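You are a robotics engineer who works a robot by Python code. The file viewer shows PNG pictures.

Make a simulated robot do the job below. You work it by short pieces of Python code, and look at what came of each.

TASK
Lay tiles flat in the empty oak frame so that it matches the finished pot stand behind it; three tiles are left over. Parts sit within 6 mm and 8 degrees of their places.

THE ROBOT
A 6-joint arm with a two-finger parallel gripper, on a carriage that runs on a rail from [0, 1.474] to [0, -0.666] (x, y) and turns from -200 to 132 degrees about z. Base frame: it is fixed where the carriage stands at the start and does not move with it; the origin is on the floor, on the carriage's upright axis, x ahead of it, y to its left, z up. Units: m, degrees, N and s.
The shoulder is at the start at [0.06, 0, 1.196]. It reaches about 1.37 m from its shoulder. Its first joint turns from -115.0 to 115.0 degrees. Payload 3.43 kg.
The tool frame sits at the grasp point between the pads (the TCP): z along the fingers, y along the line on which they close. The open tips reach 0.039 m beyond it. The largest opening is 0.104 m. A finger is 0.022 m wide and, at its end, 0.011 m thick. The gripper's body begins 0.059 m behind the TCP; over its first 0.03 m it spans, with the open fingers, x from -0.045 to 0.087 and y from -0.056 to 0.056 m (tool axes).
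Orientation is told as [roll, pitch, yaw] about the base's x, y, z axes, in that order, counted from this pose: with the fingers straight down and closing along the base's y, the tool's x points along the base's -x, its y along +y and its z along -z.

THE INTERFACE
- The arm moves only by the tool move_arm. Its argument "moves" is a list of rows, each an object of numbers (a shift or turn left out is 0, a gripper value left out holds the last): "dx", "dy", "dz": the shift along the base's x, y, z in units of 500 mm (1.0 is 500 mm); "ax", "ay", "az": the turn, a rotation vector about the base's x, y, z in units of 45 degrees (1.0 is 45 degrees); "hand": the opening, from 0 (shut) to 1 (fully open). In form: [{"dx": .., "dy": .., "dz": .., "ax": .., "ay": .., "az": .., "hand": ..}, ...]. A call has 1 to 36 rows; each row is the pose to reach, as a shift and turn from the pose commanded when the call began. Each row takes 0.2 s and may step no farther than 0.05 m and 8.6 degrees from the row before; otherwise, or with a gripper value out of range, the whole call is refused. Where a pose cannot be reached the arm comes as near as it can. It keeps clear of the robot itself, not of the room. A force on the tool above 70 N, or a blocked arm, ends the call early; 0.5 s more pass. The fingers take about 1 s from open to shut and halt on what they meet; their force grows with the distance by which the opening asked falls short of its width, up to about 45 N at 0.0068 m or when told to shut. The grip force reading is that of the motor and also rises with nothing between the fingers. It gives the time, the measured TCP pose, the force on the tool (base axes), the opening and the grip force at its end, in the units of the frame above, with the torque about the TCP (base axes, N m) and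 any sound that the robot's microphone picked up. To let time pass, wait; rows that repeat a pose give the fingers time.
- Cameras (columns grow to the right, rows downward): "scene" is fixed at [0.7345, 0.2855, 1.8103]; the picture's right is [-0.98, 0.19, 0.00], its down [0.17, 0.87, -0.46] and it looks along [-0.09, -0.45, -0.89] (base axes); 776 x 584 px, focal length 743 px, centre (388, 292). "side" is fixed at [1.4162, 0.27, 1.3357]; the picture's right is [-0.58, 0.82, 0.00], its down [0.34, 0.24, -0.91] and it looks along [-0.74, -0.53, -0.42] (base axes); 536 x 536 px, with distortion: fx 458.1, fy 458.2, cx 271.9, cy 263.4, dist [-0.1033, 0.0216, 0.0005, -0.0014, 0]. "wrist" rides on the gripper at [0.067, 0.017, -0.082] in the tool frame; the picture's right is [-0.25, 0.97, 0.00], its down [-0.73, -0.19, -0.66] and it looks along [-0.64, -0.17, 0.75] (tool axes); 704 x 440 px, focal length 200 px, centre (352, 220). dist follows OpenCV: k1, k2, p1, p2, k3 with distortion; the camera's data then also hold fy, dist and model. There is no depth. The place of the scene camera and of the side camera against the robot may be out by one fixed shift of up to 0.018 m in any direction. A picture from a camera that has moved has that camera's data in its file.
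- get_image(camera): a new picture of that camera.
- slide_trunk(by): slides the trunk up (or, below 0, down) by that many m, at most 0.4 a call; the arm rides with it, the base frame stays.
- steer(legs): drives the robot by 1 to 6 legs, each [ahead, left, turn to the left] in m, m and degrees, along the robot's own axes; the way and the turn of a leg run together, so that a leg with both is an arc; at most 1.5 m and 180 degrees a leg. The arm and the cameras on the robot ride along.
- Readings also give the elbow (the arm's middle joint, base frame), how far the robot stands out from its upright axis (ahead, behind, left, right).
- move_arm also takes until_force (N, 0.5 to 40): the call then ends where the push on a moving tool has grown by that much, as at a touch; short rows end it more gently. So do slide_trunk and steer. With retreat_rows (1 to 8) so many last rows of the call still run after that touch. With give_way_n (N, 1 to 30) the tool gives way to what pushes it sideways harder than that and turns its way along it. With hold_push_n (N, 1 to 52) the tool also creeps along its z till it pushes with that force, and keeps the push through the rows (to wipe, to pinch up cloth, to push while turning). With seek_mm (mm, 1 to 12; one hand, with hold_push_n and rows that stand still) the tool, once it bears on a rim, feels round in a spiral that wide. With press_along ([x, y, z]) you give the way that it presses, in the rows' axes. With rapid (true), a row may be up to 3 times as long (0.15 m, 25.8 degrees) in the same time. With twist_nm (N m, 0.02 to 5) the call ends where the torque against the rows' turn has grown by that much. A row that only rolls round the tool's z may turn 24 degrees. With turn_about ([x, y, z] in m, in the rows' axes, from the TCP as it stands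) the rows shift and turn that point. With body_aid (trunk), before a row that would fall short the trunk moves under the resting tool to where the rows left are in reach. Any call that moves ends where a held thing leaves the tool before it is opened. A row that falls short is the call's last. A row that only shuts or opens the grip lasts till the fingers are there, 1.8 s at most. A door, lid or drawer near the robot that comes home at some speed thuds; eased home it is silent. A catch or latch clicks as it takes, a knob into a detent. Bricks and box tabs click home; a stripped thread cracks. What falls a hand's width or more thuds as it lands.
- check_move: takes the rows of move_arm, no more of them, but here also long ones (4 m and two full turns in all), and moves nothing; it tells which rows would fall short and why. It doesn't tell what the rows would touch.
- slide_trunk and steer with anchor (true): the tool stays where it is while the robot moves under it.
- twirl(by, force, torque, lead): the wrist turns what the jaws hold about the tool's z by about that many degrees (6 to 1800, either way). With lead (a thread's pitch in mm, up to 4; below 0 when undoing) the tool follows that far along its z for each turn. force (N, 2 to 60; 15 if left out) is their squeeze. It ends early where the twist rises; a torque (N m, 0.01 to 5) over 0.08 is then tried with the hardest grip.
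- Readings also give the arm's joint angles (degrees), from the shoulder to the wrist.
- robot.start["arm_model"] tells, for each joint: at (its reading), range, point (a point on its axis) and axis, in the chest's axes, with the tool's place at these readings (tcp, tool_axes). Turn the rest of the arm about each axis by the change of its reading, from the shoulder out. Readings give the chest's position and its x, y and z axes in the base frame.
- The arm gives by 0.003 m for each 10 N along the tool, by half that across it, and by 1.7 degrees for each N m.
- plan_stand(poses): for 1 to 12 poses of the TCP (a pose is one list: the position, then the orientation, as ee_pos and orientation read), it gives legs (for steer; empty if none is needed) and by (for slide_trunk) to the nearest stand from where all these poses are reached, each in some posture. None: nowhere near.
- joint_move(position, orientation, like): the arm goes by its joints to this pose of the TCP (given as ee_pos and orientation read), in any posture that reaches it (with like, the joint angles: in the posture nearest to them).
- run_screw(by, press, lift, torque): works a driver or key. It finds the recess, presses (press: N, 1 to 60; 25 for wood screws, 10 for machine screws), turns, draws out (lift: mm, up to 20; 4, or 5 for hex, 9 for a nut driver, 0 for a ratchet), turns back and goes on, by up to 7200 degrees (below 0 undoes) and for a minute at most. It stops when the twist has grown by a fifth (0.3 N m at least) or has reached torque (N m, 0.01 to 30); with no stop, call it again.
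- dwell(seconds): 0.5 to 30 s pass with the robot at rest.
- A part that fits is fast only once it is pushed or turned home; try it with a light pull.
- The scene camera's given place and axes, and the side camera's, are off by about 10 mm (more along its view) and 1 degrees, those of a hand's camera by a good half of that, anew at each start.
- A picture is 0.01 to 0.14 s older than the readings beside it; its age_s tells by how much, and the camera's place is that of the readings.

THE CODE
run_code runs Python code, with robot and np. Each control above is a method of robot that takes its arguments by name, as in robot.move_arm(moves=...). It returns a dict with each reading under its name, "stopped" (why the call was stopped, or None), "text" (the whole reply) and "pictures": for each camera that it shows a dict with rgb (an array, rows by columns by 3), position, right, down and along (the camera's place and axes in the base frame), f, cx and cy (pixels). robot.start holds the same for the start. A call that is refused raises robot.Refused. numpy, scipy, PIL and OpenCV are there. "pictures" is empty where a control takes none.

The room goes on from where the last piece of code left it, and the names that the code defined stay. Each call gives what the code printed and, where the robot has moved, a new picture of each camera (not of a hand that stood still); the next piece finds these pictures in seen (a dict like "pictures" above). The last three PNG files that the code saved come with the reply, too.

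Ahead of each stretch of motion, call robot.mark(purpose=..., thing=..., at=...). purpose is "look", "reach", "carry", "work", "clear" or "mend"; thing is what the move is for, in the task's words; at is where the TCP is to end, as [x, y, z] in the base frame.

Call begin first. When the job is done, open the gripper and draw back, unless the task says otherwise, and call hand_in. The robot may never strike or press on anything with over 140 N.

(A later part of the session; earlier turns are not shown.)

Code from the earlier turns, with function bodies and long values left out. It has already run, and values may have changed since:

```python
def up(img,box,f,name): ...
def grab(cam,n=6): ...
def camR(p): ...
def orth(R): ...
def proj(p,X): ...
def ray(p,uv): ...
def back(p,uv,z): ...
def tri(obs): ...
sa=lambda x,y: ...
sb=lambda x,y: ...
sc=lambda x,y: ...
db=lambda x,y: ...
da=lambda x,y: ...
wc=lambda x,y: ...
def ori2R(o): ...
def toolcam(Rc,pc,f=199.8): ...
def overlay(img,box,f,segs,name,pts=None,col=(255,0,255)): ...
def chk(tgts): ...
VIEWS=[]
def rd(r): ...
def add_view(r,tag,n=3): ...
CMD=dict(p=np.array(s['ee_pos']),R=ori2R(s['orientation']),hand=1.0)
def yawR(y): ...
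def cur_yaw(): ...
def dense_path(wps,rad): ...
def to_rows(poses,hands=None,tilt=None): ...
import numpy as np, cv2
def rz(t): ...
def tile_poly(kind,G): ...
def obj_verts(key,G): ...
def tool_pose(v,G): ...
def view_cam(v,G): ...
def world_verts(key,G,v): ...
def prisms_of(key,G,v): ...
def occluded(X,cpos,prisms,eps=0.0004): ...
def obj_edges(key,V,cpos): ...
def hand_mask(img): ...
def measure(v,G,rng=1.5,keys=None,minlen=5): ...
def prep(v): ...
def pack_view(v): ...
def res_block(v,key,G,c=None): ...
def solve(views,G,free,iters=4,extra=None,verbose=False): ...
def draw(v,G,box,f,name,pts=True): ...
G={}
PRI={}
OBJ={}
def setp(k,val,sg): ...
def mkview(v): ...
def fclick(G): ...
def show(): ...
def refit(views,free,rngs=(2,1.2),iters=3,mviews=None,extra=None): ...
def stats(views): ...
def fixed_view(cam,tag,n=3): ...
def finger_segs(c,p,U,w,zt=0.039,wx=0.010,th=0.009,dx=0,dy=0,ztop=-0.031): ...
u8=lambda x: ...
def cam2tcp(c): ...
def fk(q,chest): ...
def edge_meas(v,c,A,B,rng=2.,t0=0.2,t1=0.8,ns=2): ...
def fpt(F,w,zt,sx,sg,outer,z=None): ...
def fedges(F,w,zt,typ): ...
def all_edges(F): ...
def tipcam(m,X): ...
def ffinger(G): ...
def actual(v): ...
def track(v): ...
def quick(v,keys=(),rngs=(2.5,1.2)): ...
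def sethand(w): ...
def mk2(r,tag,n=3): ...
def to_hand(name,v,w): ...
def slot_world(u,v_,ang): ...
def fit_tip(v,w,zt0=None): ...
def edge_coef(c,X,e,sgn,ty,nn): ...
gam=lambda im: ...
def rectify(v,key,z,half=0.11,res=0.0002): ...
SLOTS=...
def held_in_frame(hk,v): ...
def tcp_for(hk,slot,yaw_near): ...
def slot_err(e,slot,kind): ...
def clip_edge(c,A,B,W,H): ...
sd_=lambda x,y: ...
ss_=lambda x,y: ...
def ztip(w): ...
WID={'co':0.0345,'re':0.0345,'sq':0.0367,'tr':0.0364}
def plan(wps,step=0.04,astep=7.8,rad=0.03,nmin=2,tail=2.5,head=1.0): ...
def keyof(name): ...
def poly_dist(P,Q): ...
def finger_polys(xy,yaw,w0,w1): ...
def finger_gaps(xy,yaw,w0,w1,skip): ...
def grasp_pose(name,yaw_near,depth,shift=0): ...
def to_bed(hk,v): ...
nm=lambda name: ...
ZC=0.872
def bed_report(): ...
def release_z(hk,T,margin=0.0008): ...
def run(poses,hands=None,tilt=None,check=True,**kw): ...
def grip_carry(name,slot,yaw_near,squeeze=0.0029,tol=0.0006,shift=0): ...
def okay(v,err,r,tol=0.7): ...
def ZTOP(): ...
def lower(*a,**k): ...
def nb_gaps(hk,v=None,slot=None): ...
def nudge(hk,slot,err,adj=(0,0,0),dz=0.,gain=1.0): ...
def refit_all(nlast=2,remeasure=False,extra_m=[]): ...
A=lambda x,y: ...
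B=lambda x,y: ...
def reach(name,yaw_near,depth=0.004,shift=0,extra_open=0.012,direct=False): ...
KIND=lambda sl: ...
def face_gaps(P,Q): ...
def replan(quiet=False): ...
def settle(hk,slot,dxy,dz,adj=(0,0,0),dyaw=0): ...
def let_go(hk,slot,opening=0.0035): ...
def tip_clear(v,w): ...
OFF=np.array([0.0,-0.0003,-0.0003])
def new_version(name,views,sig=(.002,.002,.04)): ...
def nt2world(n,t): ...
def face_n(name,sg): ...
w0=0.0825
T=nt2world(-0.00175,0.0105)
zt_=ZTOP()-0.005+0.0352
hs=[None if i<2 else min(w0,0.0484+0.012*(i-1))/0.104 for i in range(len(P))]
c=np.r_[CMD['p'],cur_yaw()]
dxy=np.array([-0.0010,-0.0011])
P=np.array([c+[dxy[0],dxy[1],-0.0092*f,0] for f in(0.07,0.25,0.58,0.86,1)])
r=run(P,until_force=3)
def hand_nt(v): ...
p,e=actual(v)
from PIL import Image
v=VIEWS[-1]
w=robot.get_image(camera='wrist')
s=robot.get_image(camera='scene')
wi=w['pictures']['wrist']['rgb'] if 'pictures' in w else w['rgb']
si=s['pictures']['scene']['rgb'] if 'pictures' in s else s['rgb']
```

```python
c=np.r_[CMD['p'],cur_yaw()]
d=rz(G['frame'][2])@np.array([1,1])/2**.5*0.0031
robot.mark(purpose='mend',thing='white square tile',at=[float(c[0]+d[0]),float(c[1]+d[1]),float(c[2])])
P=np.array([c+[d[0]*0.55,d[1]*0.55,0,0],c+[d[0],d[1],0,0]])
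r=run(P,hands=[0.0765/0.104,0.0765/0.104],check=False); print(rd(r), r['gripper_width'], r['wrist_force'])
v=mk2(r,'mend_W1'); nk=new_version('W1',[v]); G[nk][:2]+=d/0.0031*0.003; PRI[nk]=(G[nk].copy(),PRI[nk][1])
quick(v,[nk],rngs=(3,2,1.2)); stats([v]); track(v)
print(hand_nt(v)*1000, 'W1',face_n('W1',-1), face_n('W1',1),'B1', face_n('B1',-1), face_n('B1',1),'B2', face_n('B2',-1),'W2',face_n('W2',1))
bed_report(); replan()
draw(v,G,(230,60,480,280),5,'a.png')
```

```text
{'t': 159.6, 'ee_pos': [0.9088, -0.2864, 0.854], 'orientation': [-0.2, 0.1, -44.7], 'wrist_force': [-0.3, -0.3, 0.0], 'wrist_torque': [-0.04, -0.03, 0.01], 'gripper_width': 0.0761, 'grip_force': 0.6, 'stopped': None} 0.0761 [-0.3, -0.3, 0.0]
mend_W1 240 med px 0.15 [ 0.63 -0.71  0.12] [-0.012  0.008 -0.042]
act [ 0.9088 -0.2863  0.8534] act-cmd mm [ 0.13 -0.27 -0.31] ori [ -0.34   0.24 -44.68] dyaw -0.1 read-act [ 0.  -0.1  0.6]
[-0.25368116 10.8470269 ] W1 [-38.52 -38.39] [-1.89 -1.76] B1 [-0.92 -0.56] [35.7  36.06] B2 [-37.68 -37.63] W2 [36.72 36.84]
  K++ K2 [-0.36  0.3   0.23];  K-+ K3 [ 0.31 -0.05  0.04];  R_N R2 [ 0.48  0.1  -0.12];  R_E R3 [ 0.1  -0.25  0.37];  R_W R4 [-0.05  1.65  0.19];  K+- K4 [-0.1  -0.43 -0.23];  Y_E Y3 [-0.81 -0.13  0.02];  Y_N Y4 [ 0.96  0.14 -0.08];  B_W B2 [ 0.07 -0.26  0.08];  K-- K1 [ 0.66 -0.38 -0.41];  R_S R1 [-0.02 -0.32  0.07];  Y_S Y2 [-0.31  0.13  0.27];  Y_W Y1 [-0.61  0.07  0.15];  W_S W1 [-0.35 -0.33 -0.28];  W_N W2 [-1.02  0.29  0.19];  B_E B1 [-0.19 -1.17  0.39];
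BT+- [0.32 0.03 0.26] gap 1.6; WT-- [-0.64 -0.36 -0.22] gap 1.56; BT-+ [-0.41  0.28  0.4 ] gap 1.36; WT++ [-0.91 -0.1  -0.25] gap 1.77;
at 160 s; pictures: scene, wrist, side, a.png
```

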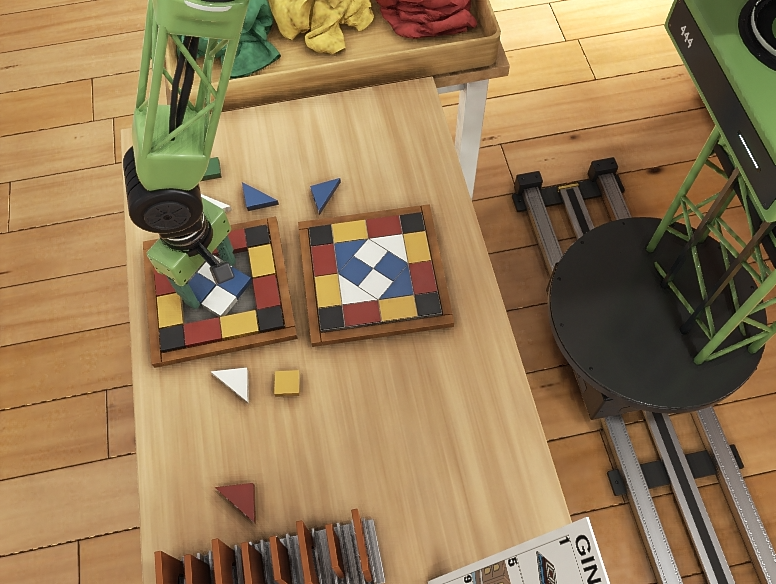

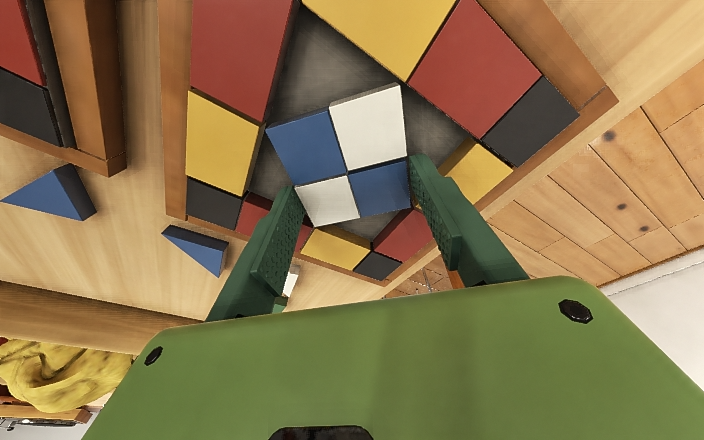

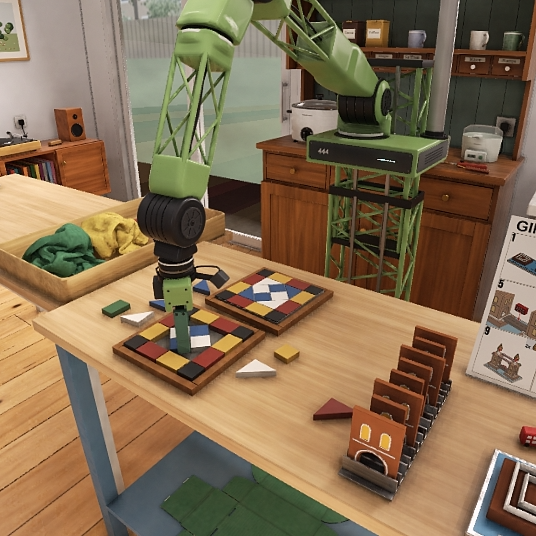

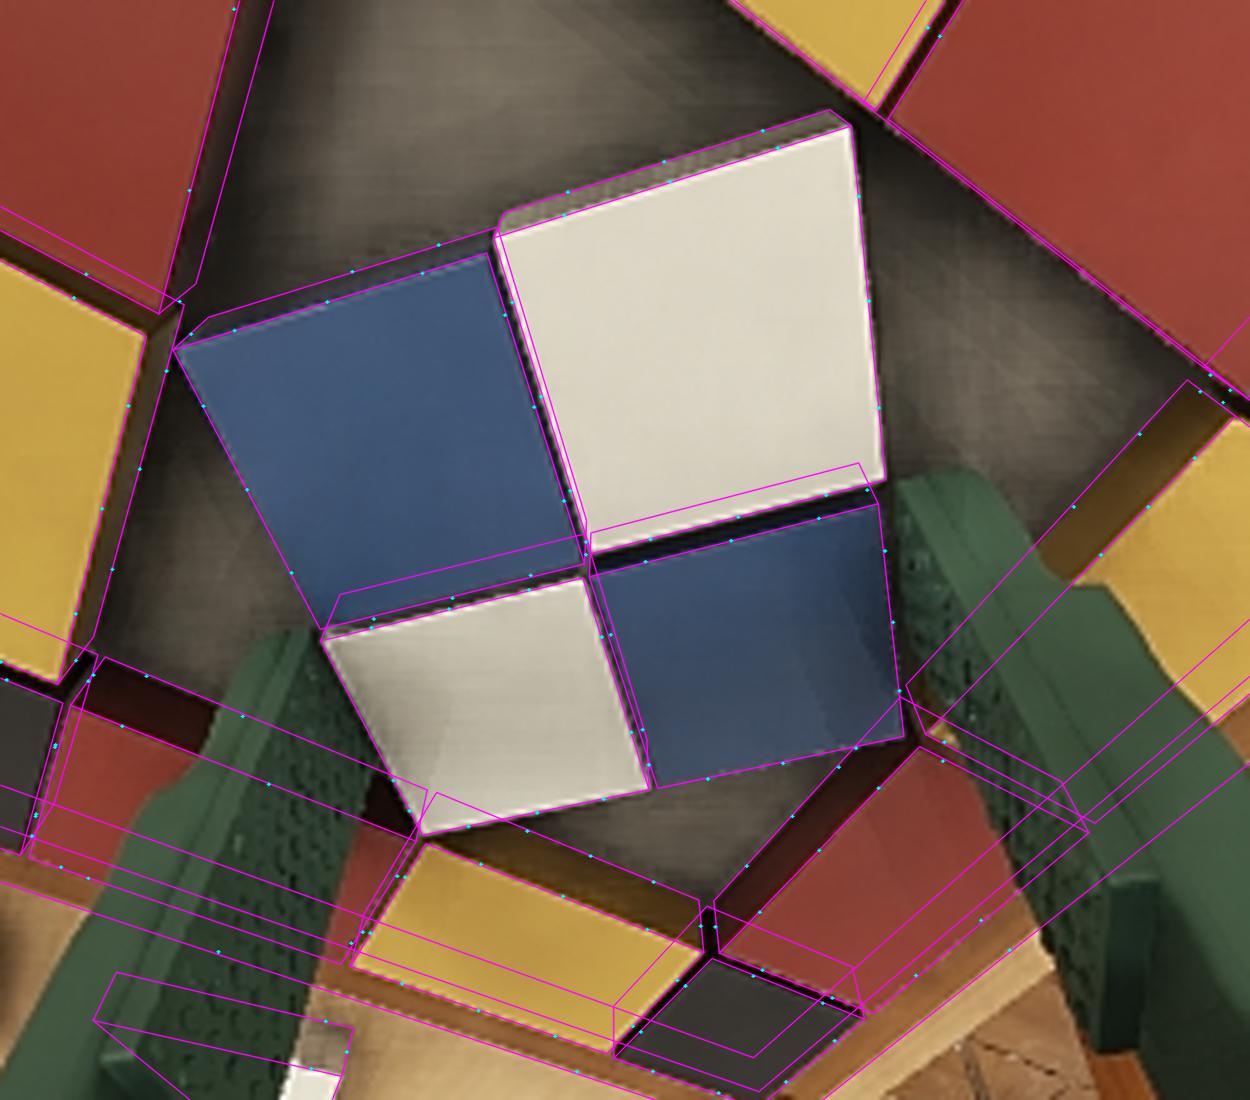

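```python
release_z.__defaults__=(0.0021,)
name='WT2'; depth=0.0034
k=keyof(name); T=grasp_pose(name,-50,depth,0); w=WID['tr']
print(np.round(T,4), finger_gaps(T[:2],T[3],w,w+0.012,k))
p=CMD['p']; y0=cur_yaw(); X=T[:2]-OFF[:2]
P=plan([(p[0],p[1],0.884,y0),(X[0],X[1],ZC,T[3]),(X[0],X[1],T[2]-OFF[2],T[3])],step=0.04,rad=0.016,tail=3.2,head=2.5)
print(np.round(np.c_[(P[:,:2]-p[:2])*1000,P[:,2]*1000,P[:,3]],1))
```

```text
[  0.8871  -0.1279   0.8349 -50.4213] []
[[ 0.000e+00  0.000e+00  8.580e+02 -4.460e+01]
 [-0.000e+00  3.000e-01  8.725e+02 -4.460e+01]
 [-3.400e+00  2.470e+01  8.821e+02 -4.550e+01]
 [-8.100e+00  5.950e+01  8.795e+02 -4.680e+01]
 [-1.290e+01  9.470e+01  8.768e+02 -4.810e+01]
 [-1.760e+01  1.296e+02  8.742e+02 -4.940e+01]
 [-2.140e+01  1.573e+02  8.635e+02 -5.040e+01]
 [-2.160e+01  1.585e+02  8.437e+02 -5.040e+01]
 [-2.160e+01  1.585e+02  8.369e+02 -5.040e+01]
 [-2.160e+01  1.585e+02  8.352e+02 -5.040e+01]]
at 160 s; pictures: none, as the robot has not moved
```

```python
robot.mark(purpose='reach',thing=nm(name),at=[float(x) for x in T[:3]])
hs=[0.0795/0.104]*3+[(w+0.012)/0.104]*(len(P)-3)
r=run(P,hands=hs); v=mk2(r,'at_'+name); v['T']=T; v['depth']=depth
quick(v,[],rngs=(4,2.5,1.2)); print(len(P),'rows',rd(r)); stats([v]); track(v)
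p,U=tool_pose(v,G); q=G[k]; print('tile in hand frame',np.round(U.T@(np.array([q[0],q[1],G['zt'][0]+G['t'][0]])-p)*1000,2),'depth when shut',round((G['zt'][0]+G['t'][0]-p[2]+ztip(w))*1000,2))
print(np.degrees(q[2]), tile_poly('tr',G))
draw(v,G,(230,60,480,280),5,'a.png')
```

```text
10 rows {'t': 162.1, 'ee_pos': [0.8882, -0.1278, 0.8356], 'orientation': [-0.1, 0.0, -50.3], 'wrist_force': [0.2, 0.9, -0.2], 'wrist_torque': [0.04, 0.0, 0.02], 'gripper_width': 0.048, 'grip_force': 0.1, 'stopped': None}
at_WT2 94 med px 0.16 [-0.34 -0.35 -0.09] [ 0.055  0.025 -0.001]
act [ 0.888  -0.1281  0.8358] act-cmd mm [ 0.91 -0.46  0.62] ori [ -0.23   0.25 -50.42] dyaw 0.0 read-act [ 0.2  0.3 -0.2]
tile in hand frame [ -0.6   -0.51 -23.99] depth when shut 2.48
129.57872670106931 [[-0.03631741 -0.01815871]
 [ 0.03631741 -0.01815871]
 [ 0.          0.01815871]]
at 162 s; pictures: scene, wrist, side, a.png
```

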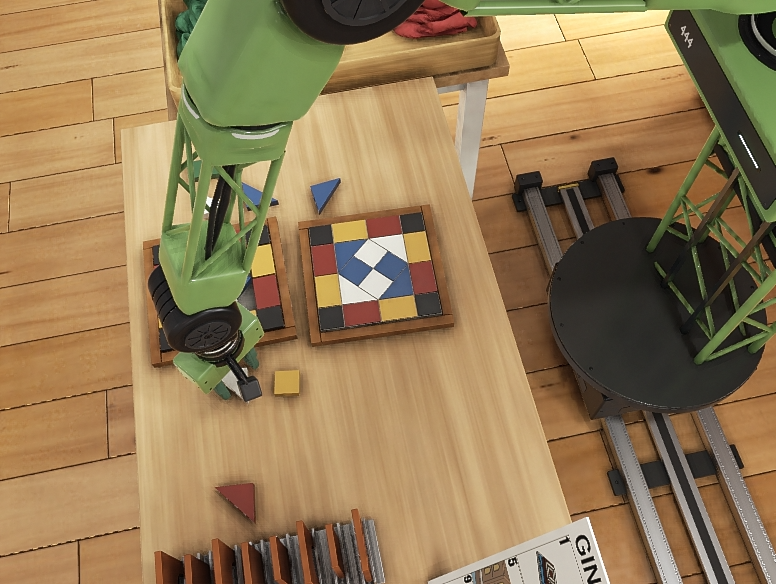

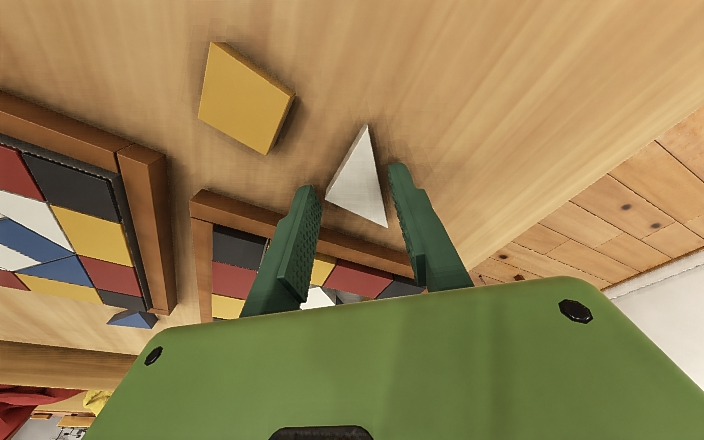

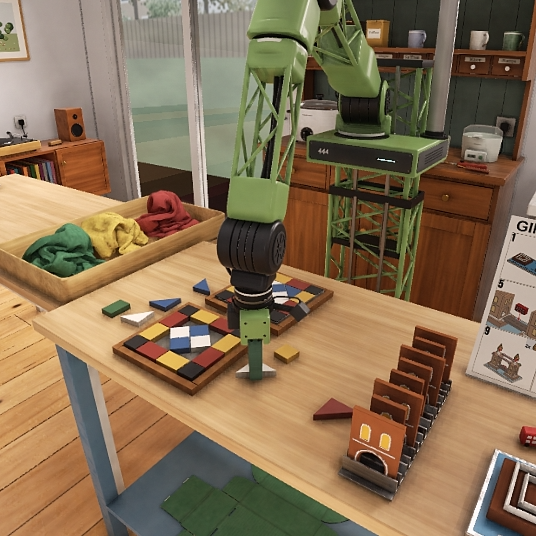

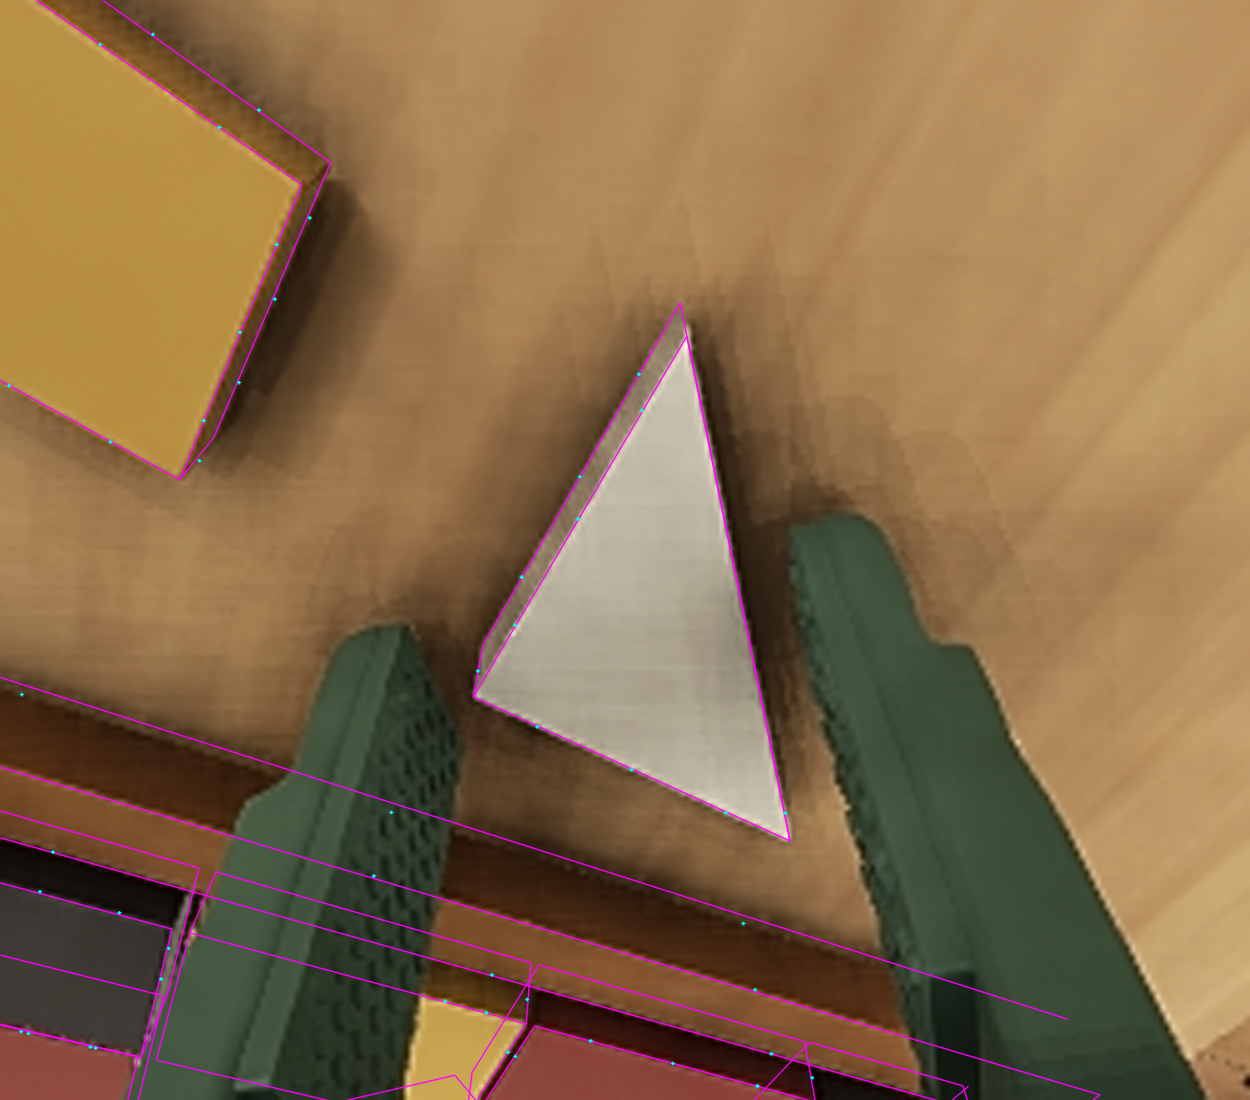

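```python
def grip2(name,squeeze=0.0029,tol=0.0006,shift=0):
    v=VIEWS[-1]; k=keyof(name); kind=OBJ[k]['kind']; w=WID[kind]
    p,U=tool_pose(v,G); q=G[k]; dep=G['zt'][0]+G['t'][0]-p[2]+ztip(w); ez=dep-v['depth']
    loc=U.T@(np.array([q[0],q[1],0])-p*[1,1,0]); cor=np.zeros(3)
    if abs(ez)>tol or abs(loc[1])>0.0015:
        cor=U@np.array([loc[0]+shift,loc[1],0]); cor[2]=ez; print('correction',np.round(cor*1000,2))
        q1=np.r_[CMD['p']+cor,cur_yaw()]
        r=run(np.array([q1,q1]),hands=[(w+0.006)/0.104,(w-squeeze)/0.104],check=False)
    else: r=sethand(w-squeeze)
    print('grip',r['gripper_width'],r['grip_force'],r['wrist_force'])
    hk=to_hand(name,v,w); cl=U.T@cor; G[hk][0]-=cl[0]; G[hk][3]-=cl[2]; PRI[hk]=(G[hk].copy(),PRI[hk][1])
    v=mk2(r,'grip_'+name); quick(v,[hk],rngs=(3,2,1.2)); stats([v]); track(v)
    print('in hand',np.round(G[hk][[0,1,3]]*1000,2),np.round(np.degrees(G[hk][[2,4,5]]),2),'depth',round((G[hk][3]+ztip(w))*1000,2))
    return hk,v,r
def carry2(hk,slot,yaw_near,hover=0.016):
    name=OBJ[hk]['name']; kind=OBJ[hk]['kind']; w=WID[kind]
    T=tcp_for(hk,SLOTS[slot],yaw_near); assert abs(T[3]-yaw_near)<15
    robot.mark(purpose='carry',thing=nm(name),at=[float(x) for x in T[:3]])
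    p=CMD['p']; y0=cur_yaw(); T[:2]-=OFF[:2]
    P=plan([(p[0],p[1],ZC+.003,y0),(T[0],T[1],ZC+.003,T[3]),(T[0],T[1],T[2]+hover-OFF[2],T[3])],step=0.036,rad=0.02,tail=3)
    r=run(P); v=mk2(r,'hov_'+name); quick(v,[hk],rngs=(4,2.5,1.2)); print(len(P),'rows',rd(r))
    refit_all(); stats([v]); track(v)
    print('in hand',np.round(G[hk][[0,1,3]]*1000,2),np.round(np.degrees(G[hk][[2,4,5]]),2),'depth',round((G[hk][3]+ztip(w))*1000,2),'err',slot_err(held_in_frame(hk,v),SLOTS[slot],kind)); bed_report()
    return v
hk,v,r=grip2('WT2')
print(tcp_for(hk,SLOTS['WT--'],-45))
draw(v,G,(230,60,480,280),5,'a.png')
```

```text
correction [-0.91  0.16 -0.92]
grip 0.0365 13.1 [-0.8, 0.0, 0.2]
grip_WT2 97 med px 0.12 [ 0.24 -0.22  0.64] [0.061 0.076 0.067]
act [ 0.887  -0.1277  0.8346] act-cmd mm [ 0.85 -0.28  0.41] ori [ -0.15   0.21 -50.39] dyaw 0.03 read-act [-0.3 -0.8  0.3]
in hand [ -0.39   0.07 -22.21] [ 1.7988e+02 -1.6000e-01 -4.2000e-01] depth 4.26
[  0.86049332  -0.32018136   0.8440149  -44.72254827]
at 163 s; pictures: scene, wrist, side, a.png
```

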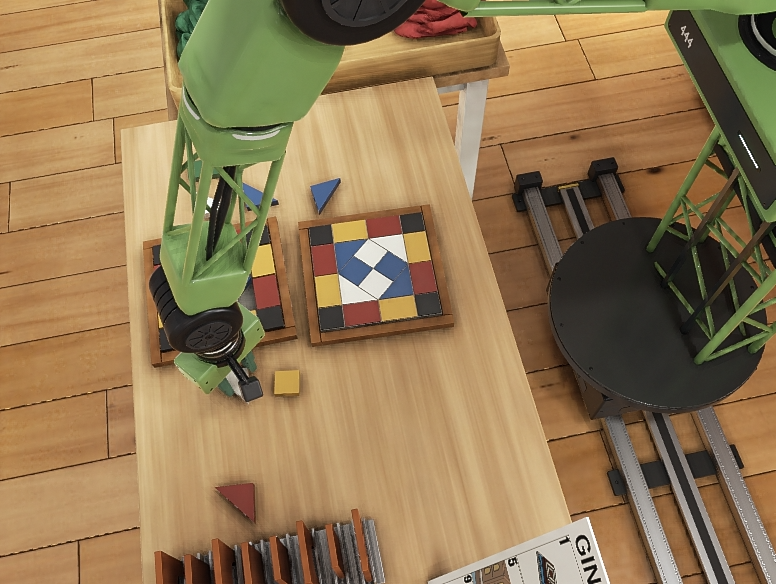

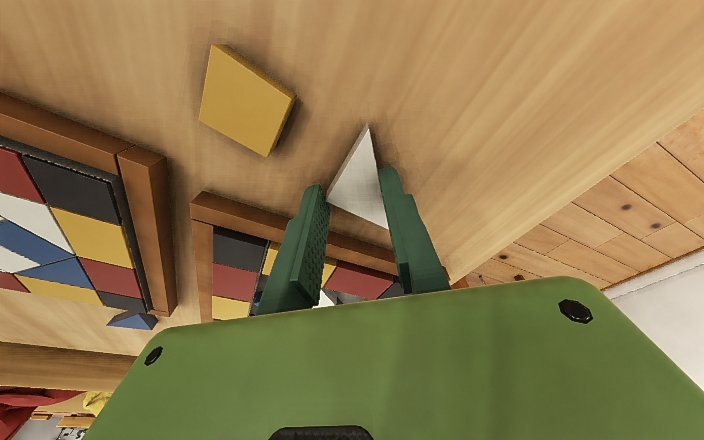

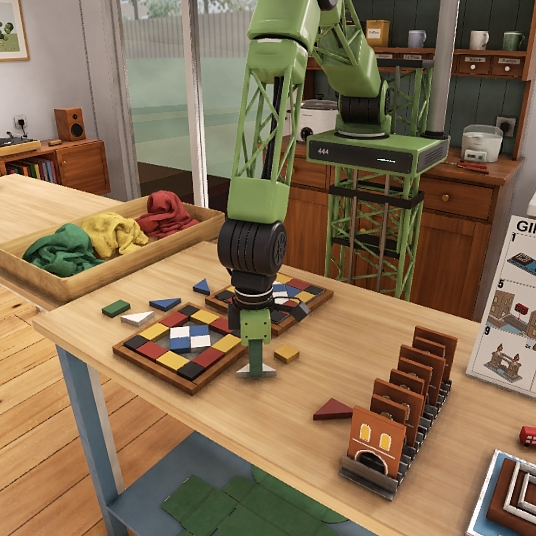

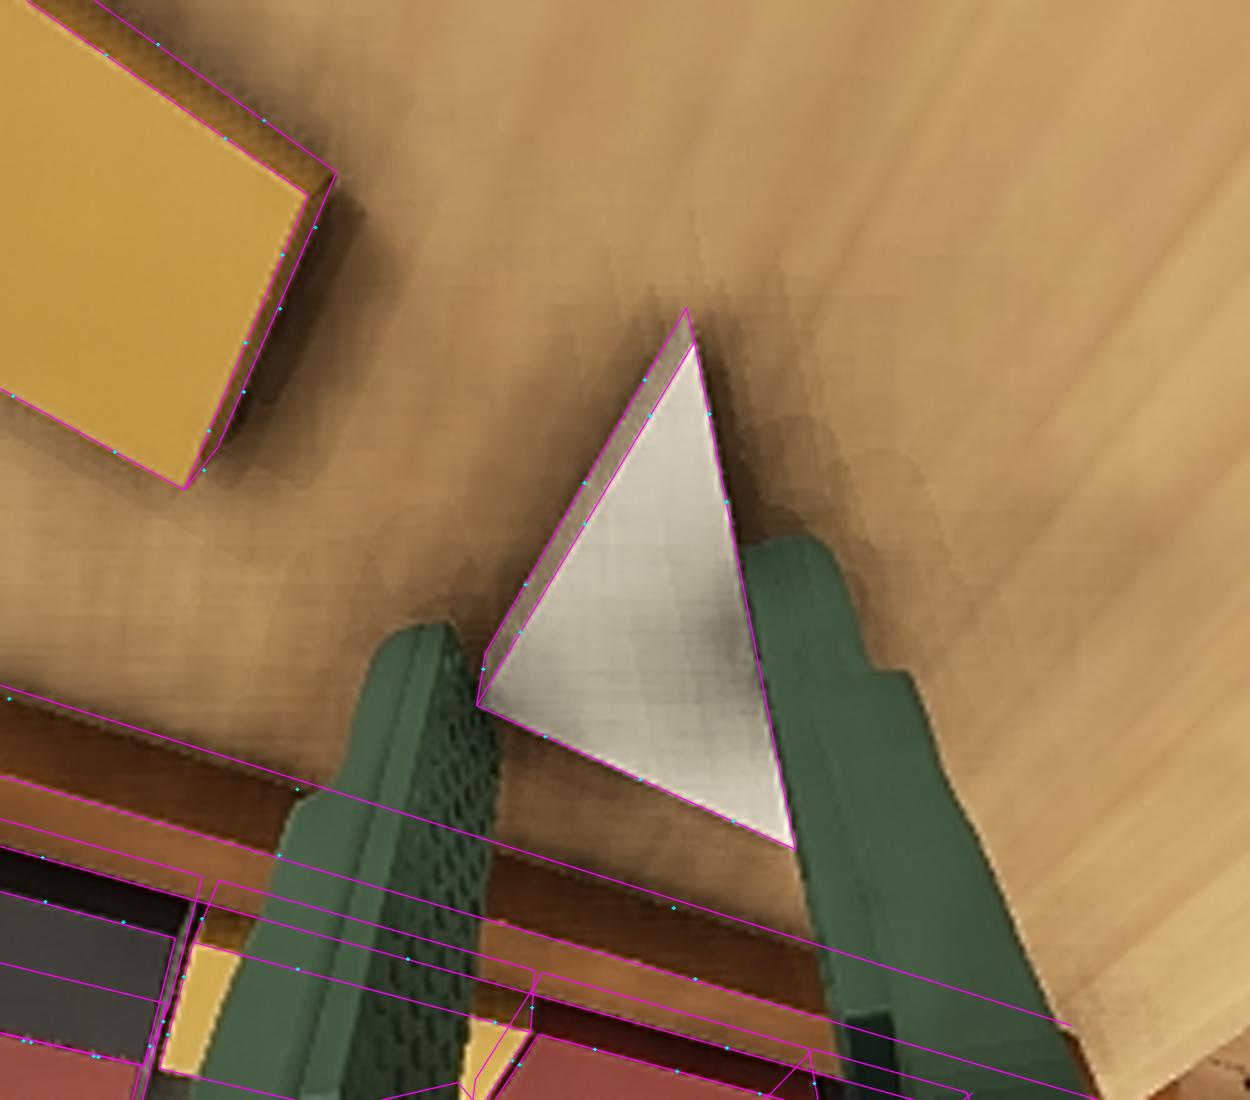

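```python
v=carry2(hk,'WT--',-45); replan()
print(nb_gaps(hk,v), nb_gaps(hk,slot=SLOTS['WT--']))
draw(v,G,(230,60,480,280),5,'a.png')
```

```text
10 rows {'t': 165.2, 'ee_pos': [0.8593, -0.3211, 0.8591], 'orientation': [-0.2, 0.1, -44.8], 'wrist_force': [0.7, 0.0, -1.0], 'wrist_torque': [0.02, 0.02, -0.02], 'gripper_width': 0.0365, 'grip_force': 13.1, 'stopped': None}
hov_WT2 236 med px 0.14 [ 0.48 -0.96  0.76] [-0.131 -0.118 -0.017]
act [ 0.8594 -0.3203  0.8596] act-cmd mm [-1.06 -0.4  -0.75] ori [ -0.27   0.23 -44.86] dyaw -0.14 read-act [-0.1 -0.8 -0.5]
in hand [ -0.51   0.11 -22.03] [179.9   -0.25  -0.44] depth 4.44 err [-1.24  0.02 -0.16 15.75]
  K++ K2 [-0.38  0.28  0.25];  K-+ K3 [ 0.3  -0.04  0.03];  R_N R2 [ 0.46  0.1  -0.15];  R_E R3 [ 0.1  -0.25  0.38];  R_W R4 [-0.06  1.65  0.19];  K+- K4 [-0.11 -0.43 -0.21];  Y_E Y3 [-0.8  -0.11 -0.02];  Y_N Y4 [ 0.94  0.13 -0.08];  B_W B2 [ 0.08 -0.26  0.09];  K-- K1 [ 0.66 -0.36 -0.41];  R_S R1 [-0.03 -0.33  0.07];  Y_S Y2 [-0.32  0.13  0.26];  Y_W Y1 [-0.61  0.09  0.15];  W_S W1 [-0.24 -0.2  -0.66];  W_N W2 [-1.05  0.27  0.16];  B_E B1 [-0.12 -1.17  0.44];
BT+- [ 0.33 -0.    0.23] gap 1.56; WT-- [-0.59 -0.32 -0.23] gap 1.61; BT-+ [-0.43  0.29  0.4 ] gap 1.34; WT++ [-0.91 -0.1  -0.25] gap 1.8; 
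{'W1': 2.78, 'Y1': 0.25, 'K1': 1.91, 'R1': 1.4, 'B2': 3.07} {'W1': 1.64, 'Y1': 1.61, 'Y2': 3.31, 'K1': 2.02, 'R1': 1.64, 'B2': 2.13}
at 165 s; pictures: scene, wrist, side, a.png
```

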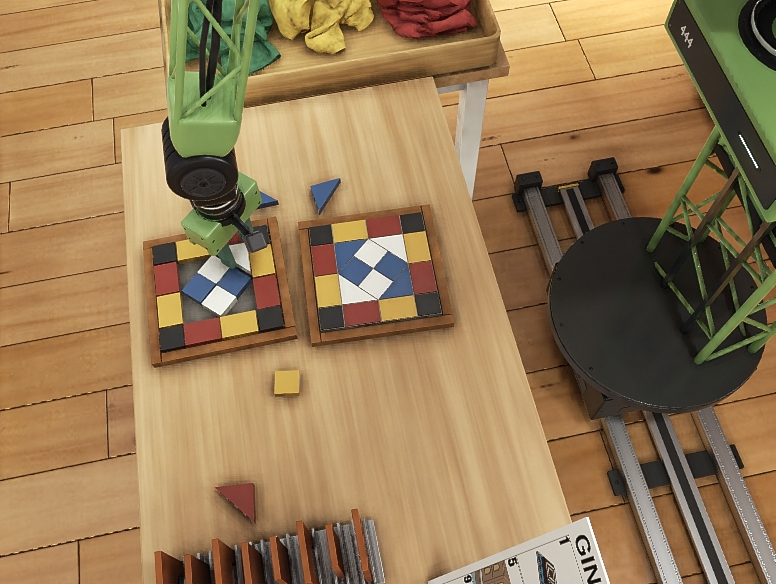

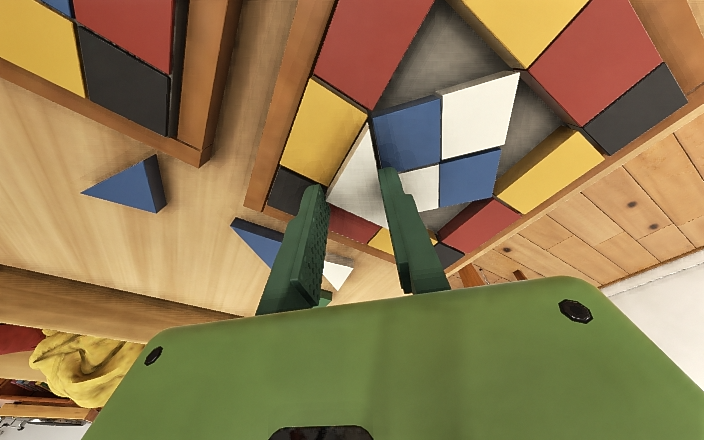

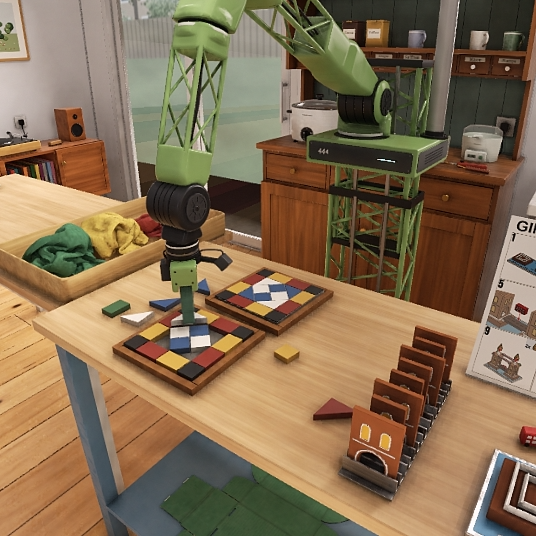

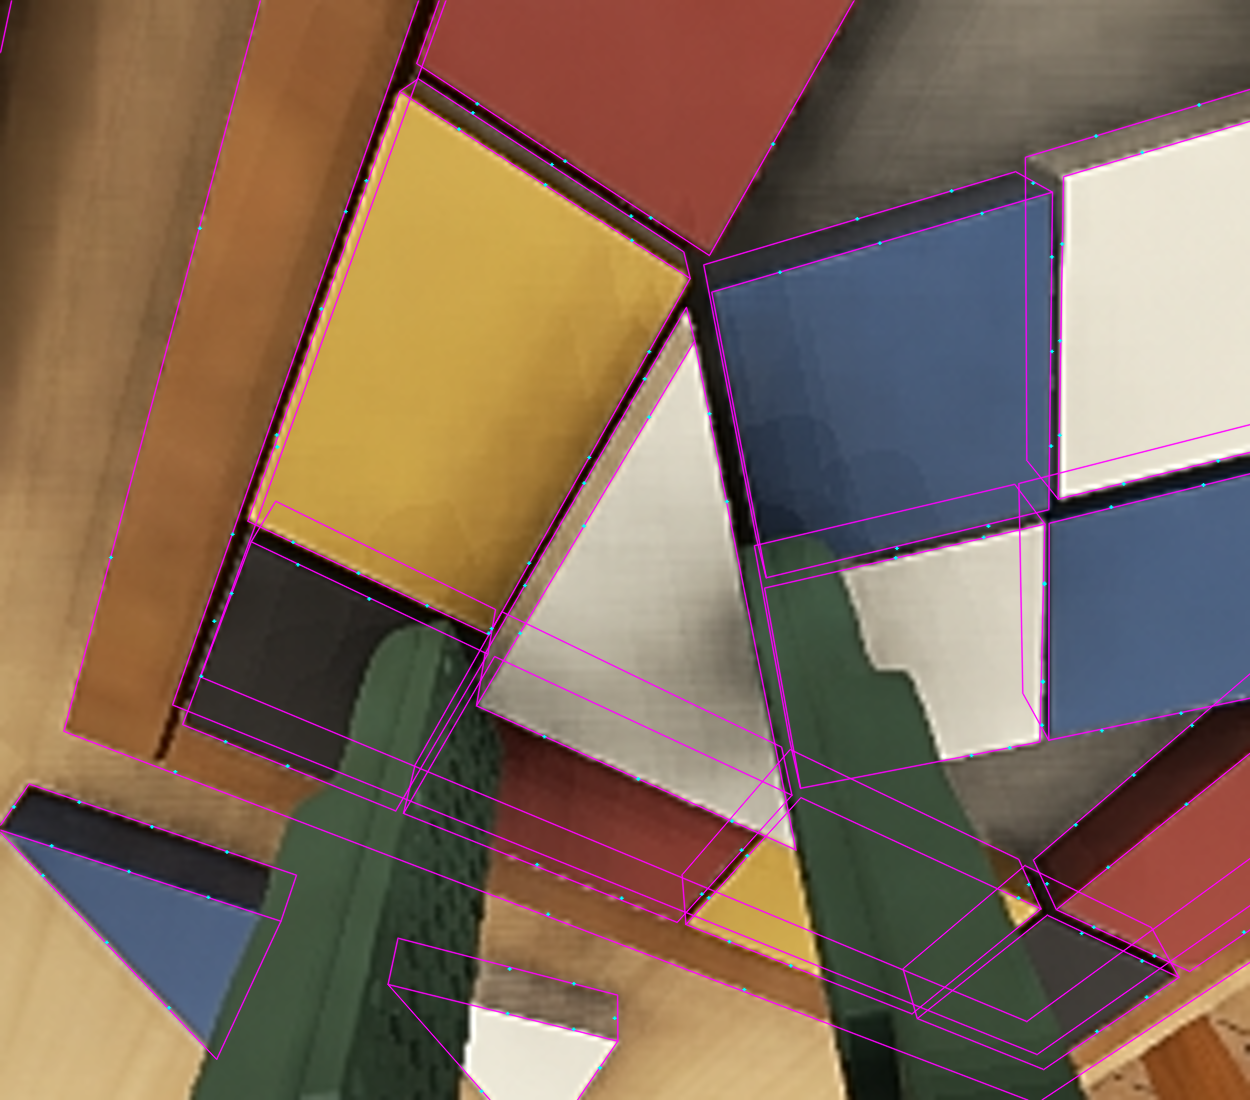

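```python
v,err,r=lower(hk,'WT--')
print('tip clear',tip_clear(v,WID['tr']), nb_gaps(hk,v))
draw(v,G,(230,60,480,280),5,'a.png')
```

```text
release over bed by 7.03 [('W1b58', -10.7), ('Y1b50', -6.5), ('K1b44', -11.7), ('R1b46', -7.5), ('B2b42', -10.2)]
5 rows {'t': 166.4, 'ee_pos': [0.8606, -0.321, 0.8502], 'orientation': [-0.2, 0.1, -44.8], 'wrist_force': [0.5, 0.7, 0.4], 'wrist_torque': [-0.02, 0.02, -0.02], 'gripper_width': 0.0365, 'grip_force': 13.5, 'stopped': None}
in_WT2 228 med px 0.13 [-1.34 -0.79  0.78] [-0.09   0.049  0.046]
act [ 0.8611 -0.3198  0.8509] act-cmd mm [0.04 0.37 0.56] ori [ -0.33   0.19 -44.92] dyaw -0.23 read-act [-0.5 -1.2 -0.7]
err [ 0.38  0.38 -0.2   7.09]
tip clear 2.64 {'W1': 1.36, 'Y1': 1.89, 'Y2': 3.03, 'K1': 2.32, 'R1': 1.75, 'B2': 1.6}
at 166 s; pictures: scene, wrist, side, a.png
```

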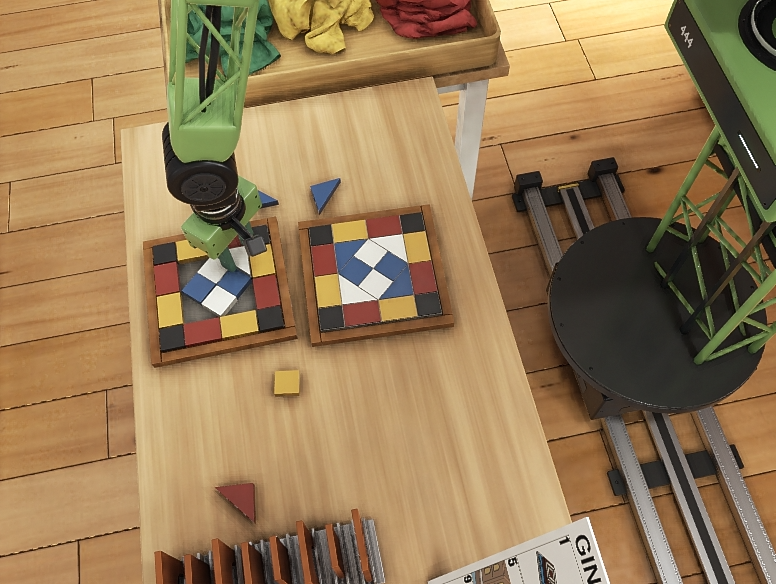

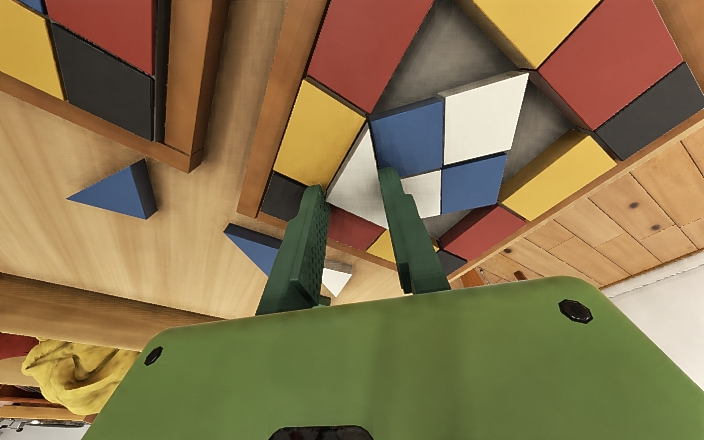

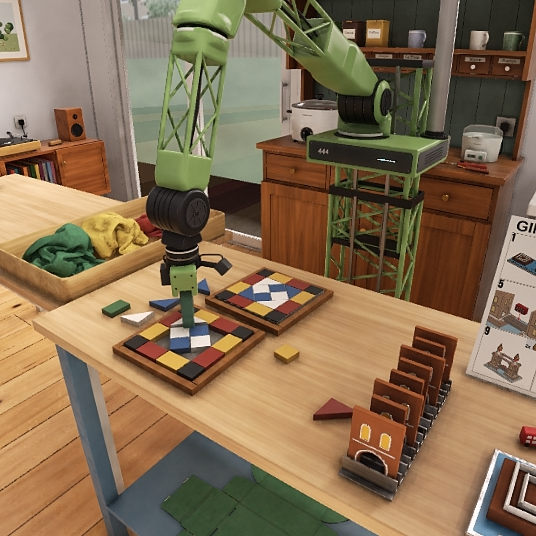

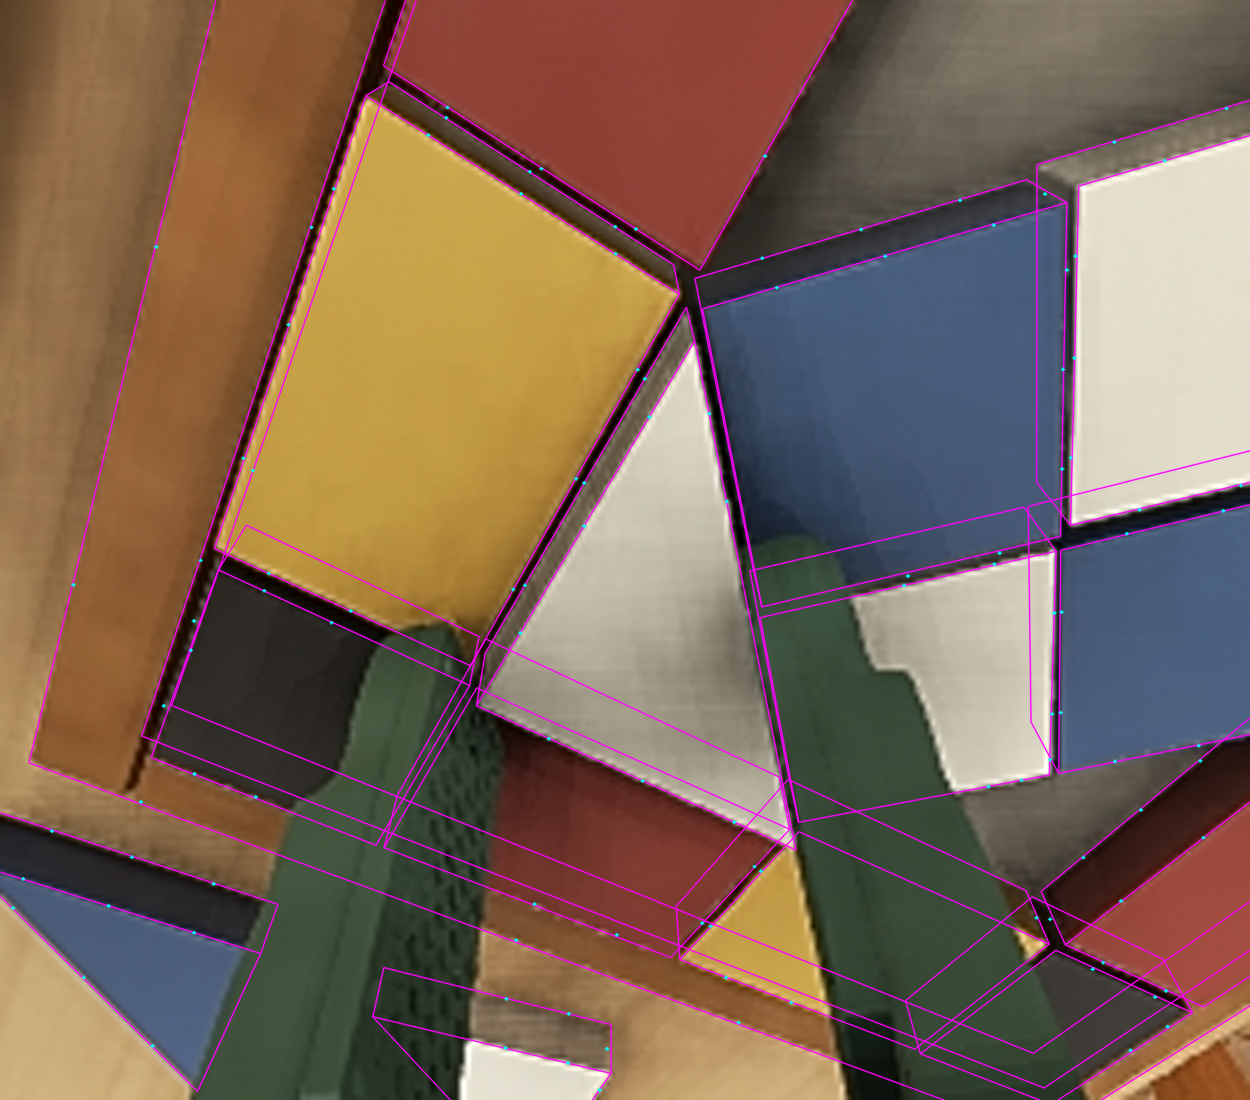

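```python
r=let_go(hk,'WT--'); print(rd(r))
v=mk2(r,'rel_WT2'); bk=keyof('WT2'); quick(v,[bk],rngs=(3,2,1.2)); stats([v]); track(v); bed_report()
draw(v,G,(230,60,480,280),5,'a.png')
```

```text
{'t': 167.0, 'ee_pos': [0.8606, -0.3209, 0.8506], 'orientation': [-0.2, 0.1, -44.8], 'wrist_force': [0.4, -0.4, -0.4], 'wrist_torque': [0.01, 0.03, 0.0], 'gripper_width': 0.0396, 'grip_force': 0.0, 'stopped': None}
rel_WT2 234 med px 0.16 [-1.17 -1.14  0.19] [-0.034  0.069  0.073]
act [ 0.8612 -0.3202  0.8506] act-cmd mm [0.14 0.01 0.28] ori [ -0.28   0.23 -44.9 ] dyaw -0.21 read-act [-0.6 -0.7 -0. ]
  K++ K2 [-0.38  0.28  0.25];  K-+ K3 [ 0.3  -0.04  0.03];  R_N R2 [ 0.46  0.1  -0.15];  R_E R3 [ 0.1  -0.25  0.38];  R_W R4 [-0.06  1.65  0.19];  K+- K4 [-0.11 -0.43 -0.21];  Y_E Y3 [-0.8  -0.11 -0.02];  Y_N Y4 [ 0.94  0.13 -0.08];  B_W B2 [ 0.08 -0.26  0.09];  K-- K1 [ 0.66 -0.36 -0.41];  R_S R1 [-0.03 -0.33  0.07];  Y_S Y2 [-0.32  0.13  0.26];  Y_W Y1 [-0.61  0.09  0.15];  W_S W1 [-0.24 -0.2  -0.66];  W_N W2 [-1.05  0.27  0.16];  B_E B1 [-0.12 -1.17  0.44];  WT-- WT2 [ 0.49 -0.52 -0.08];
at 167 s; pictures: scene, wrist, side, a.png
```

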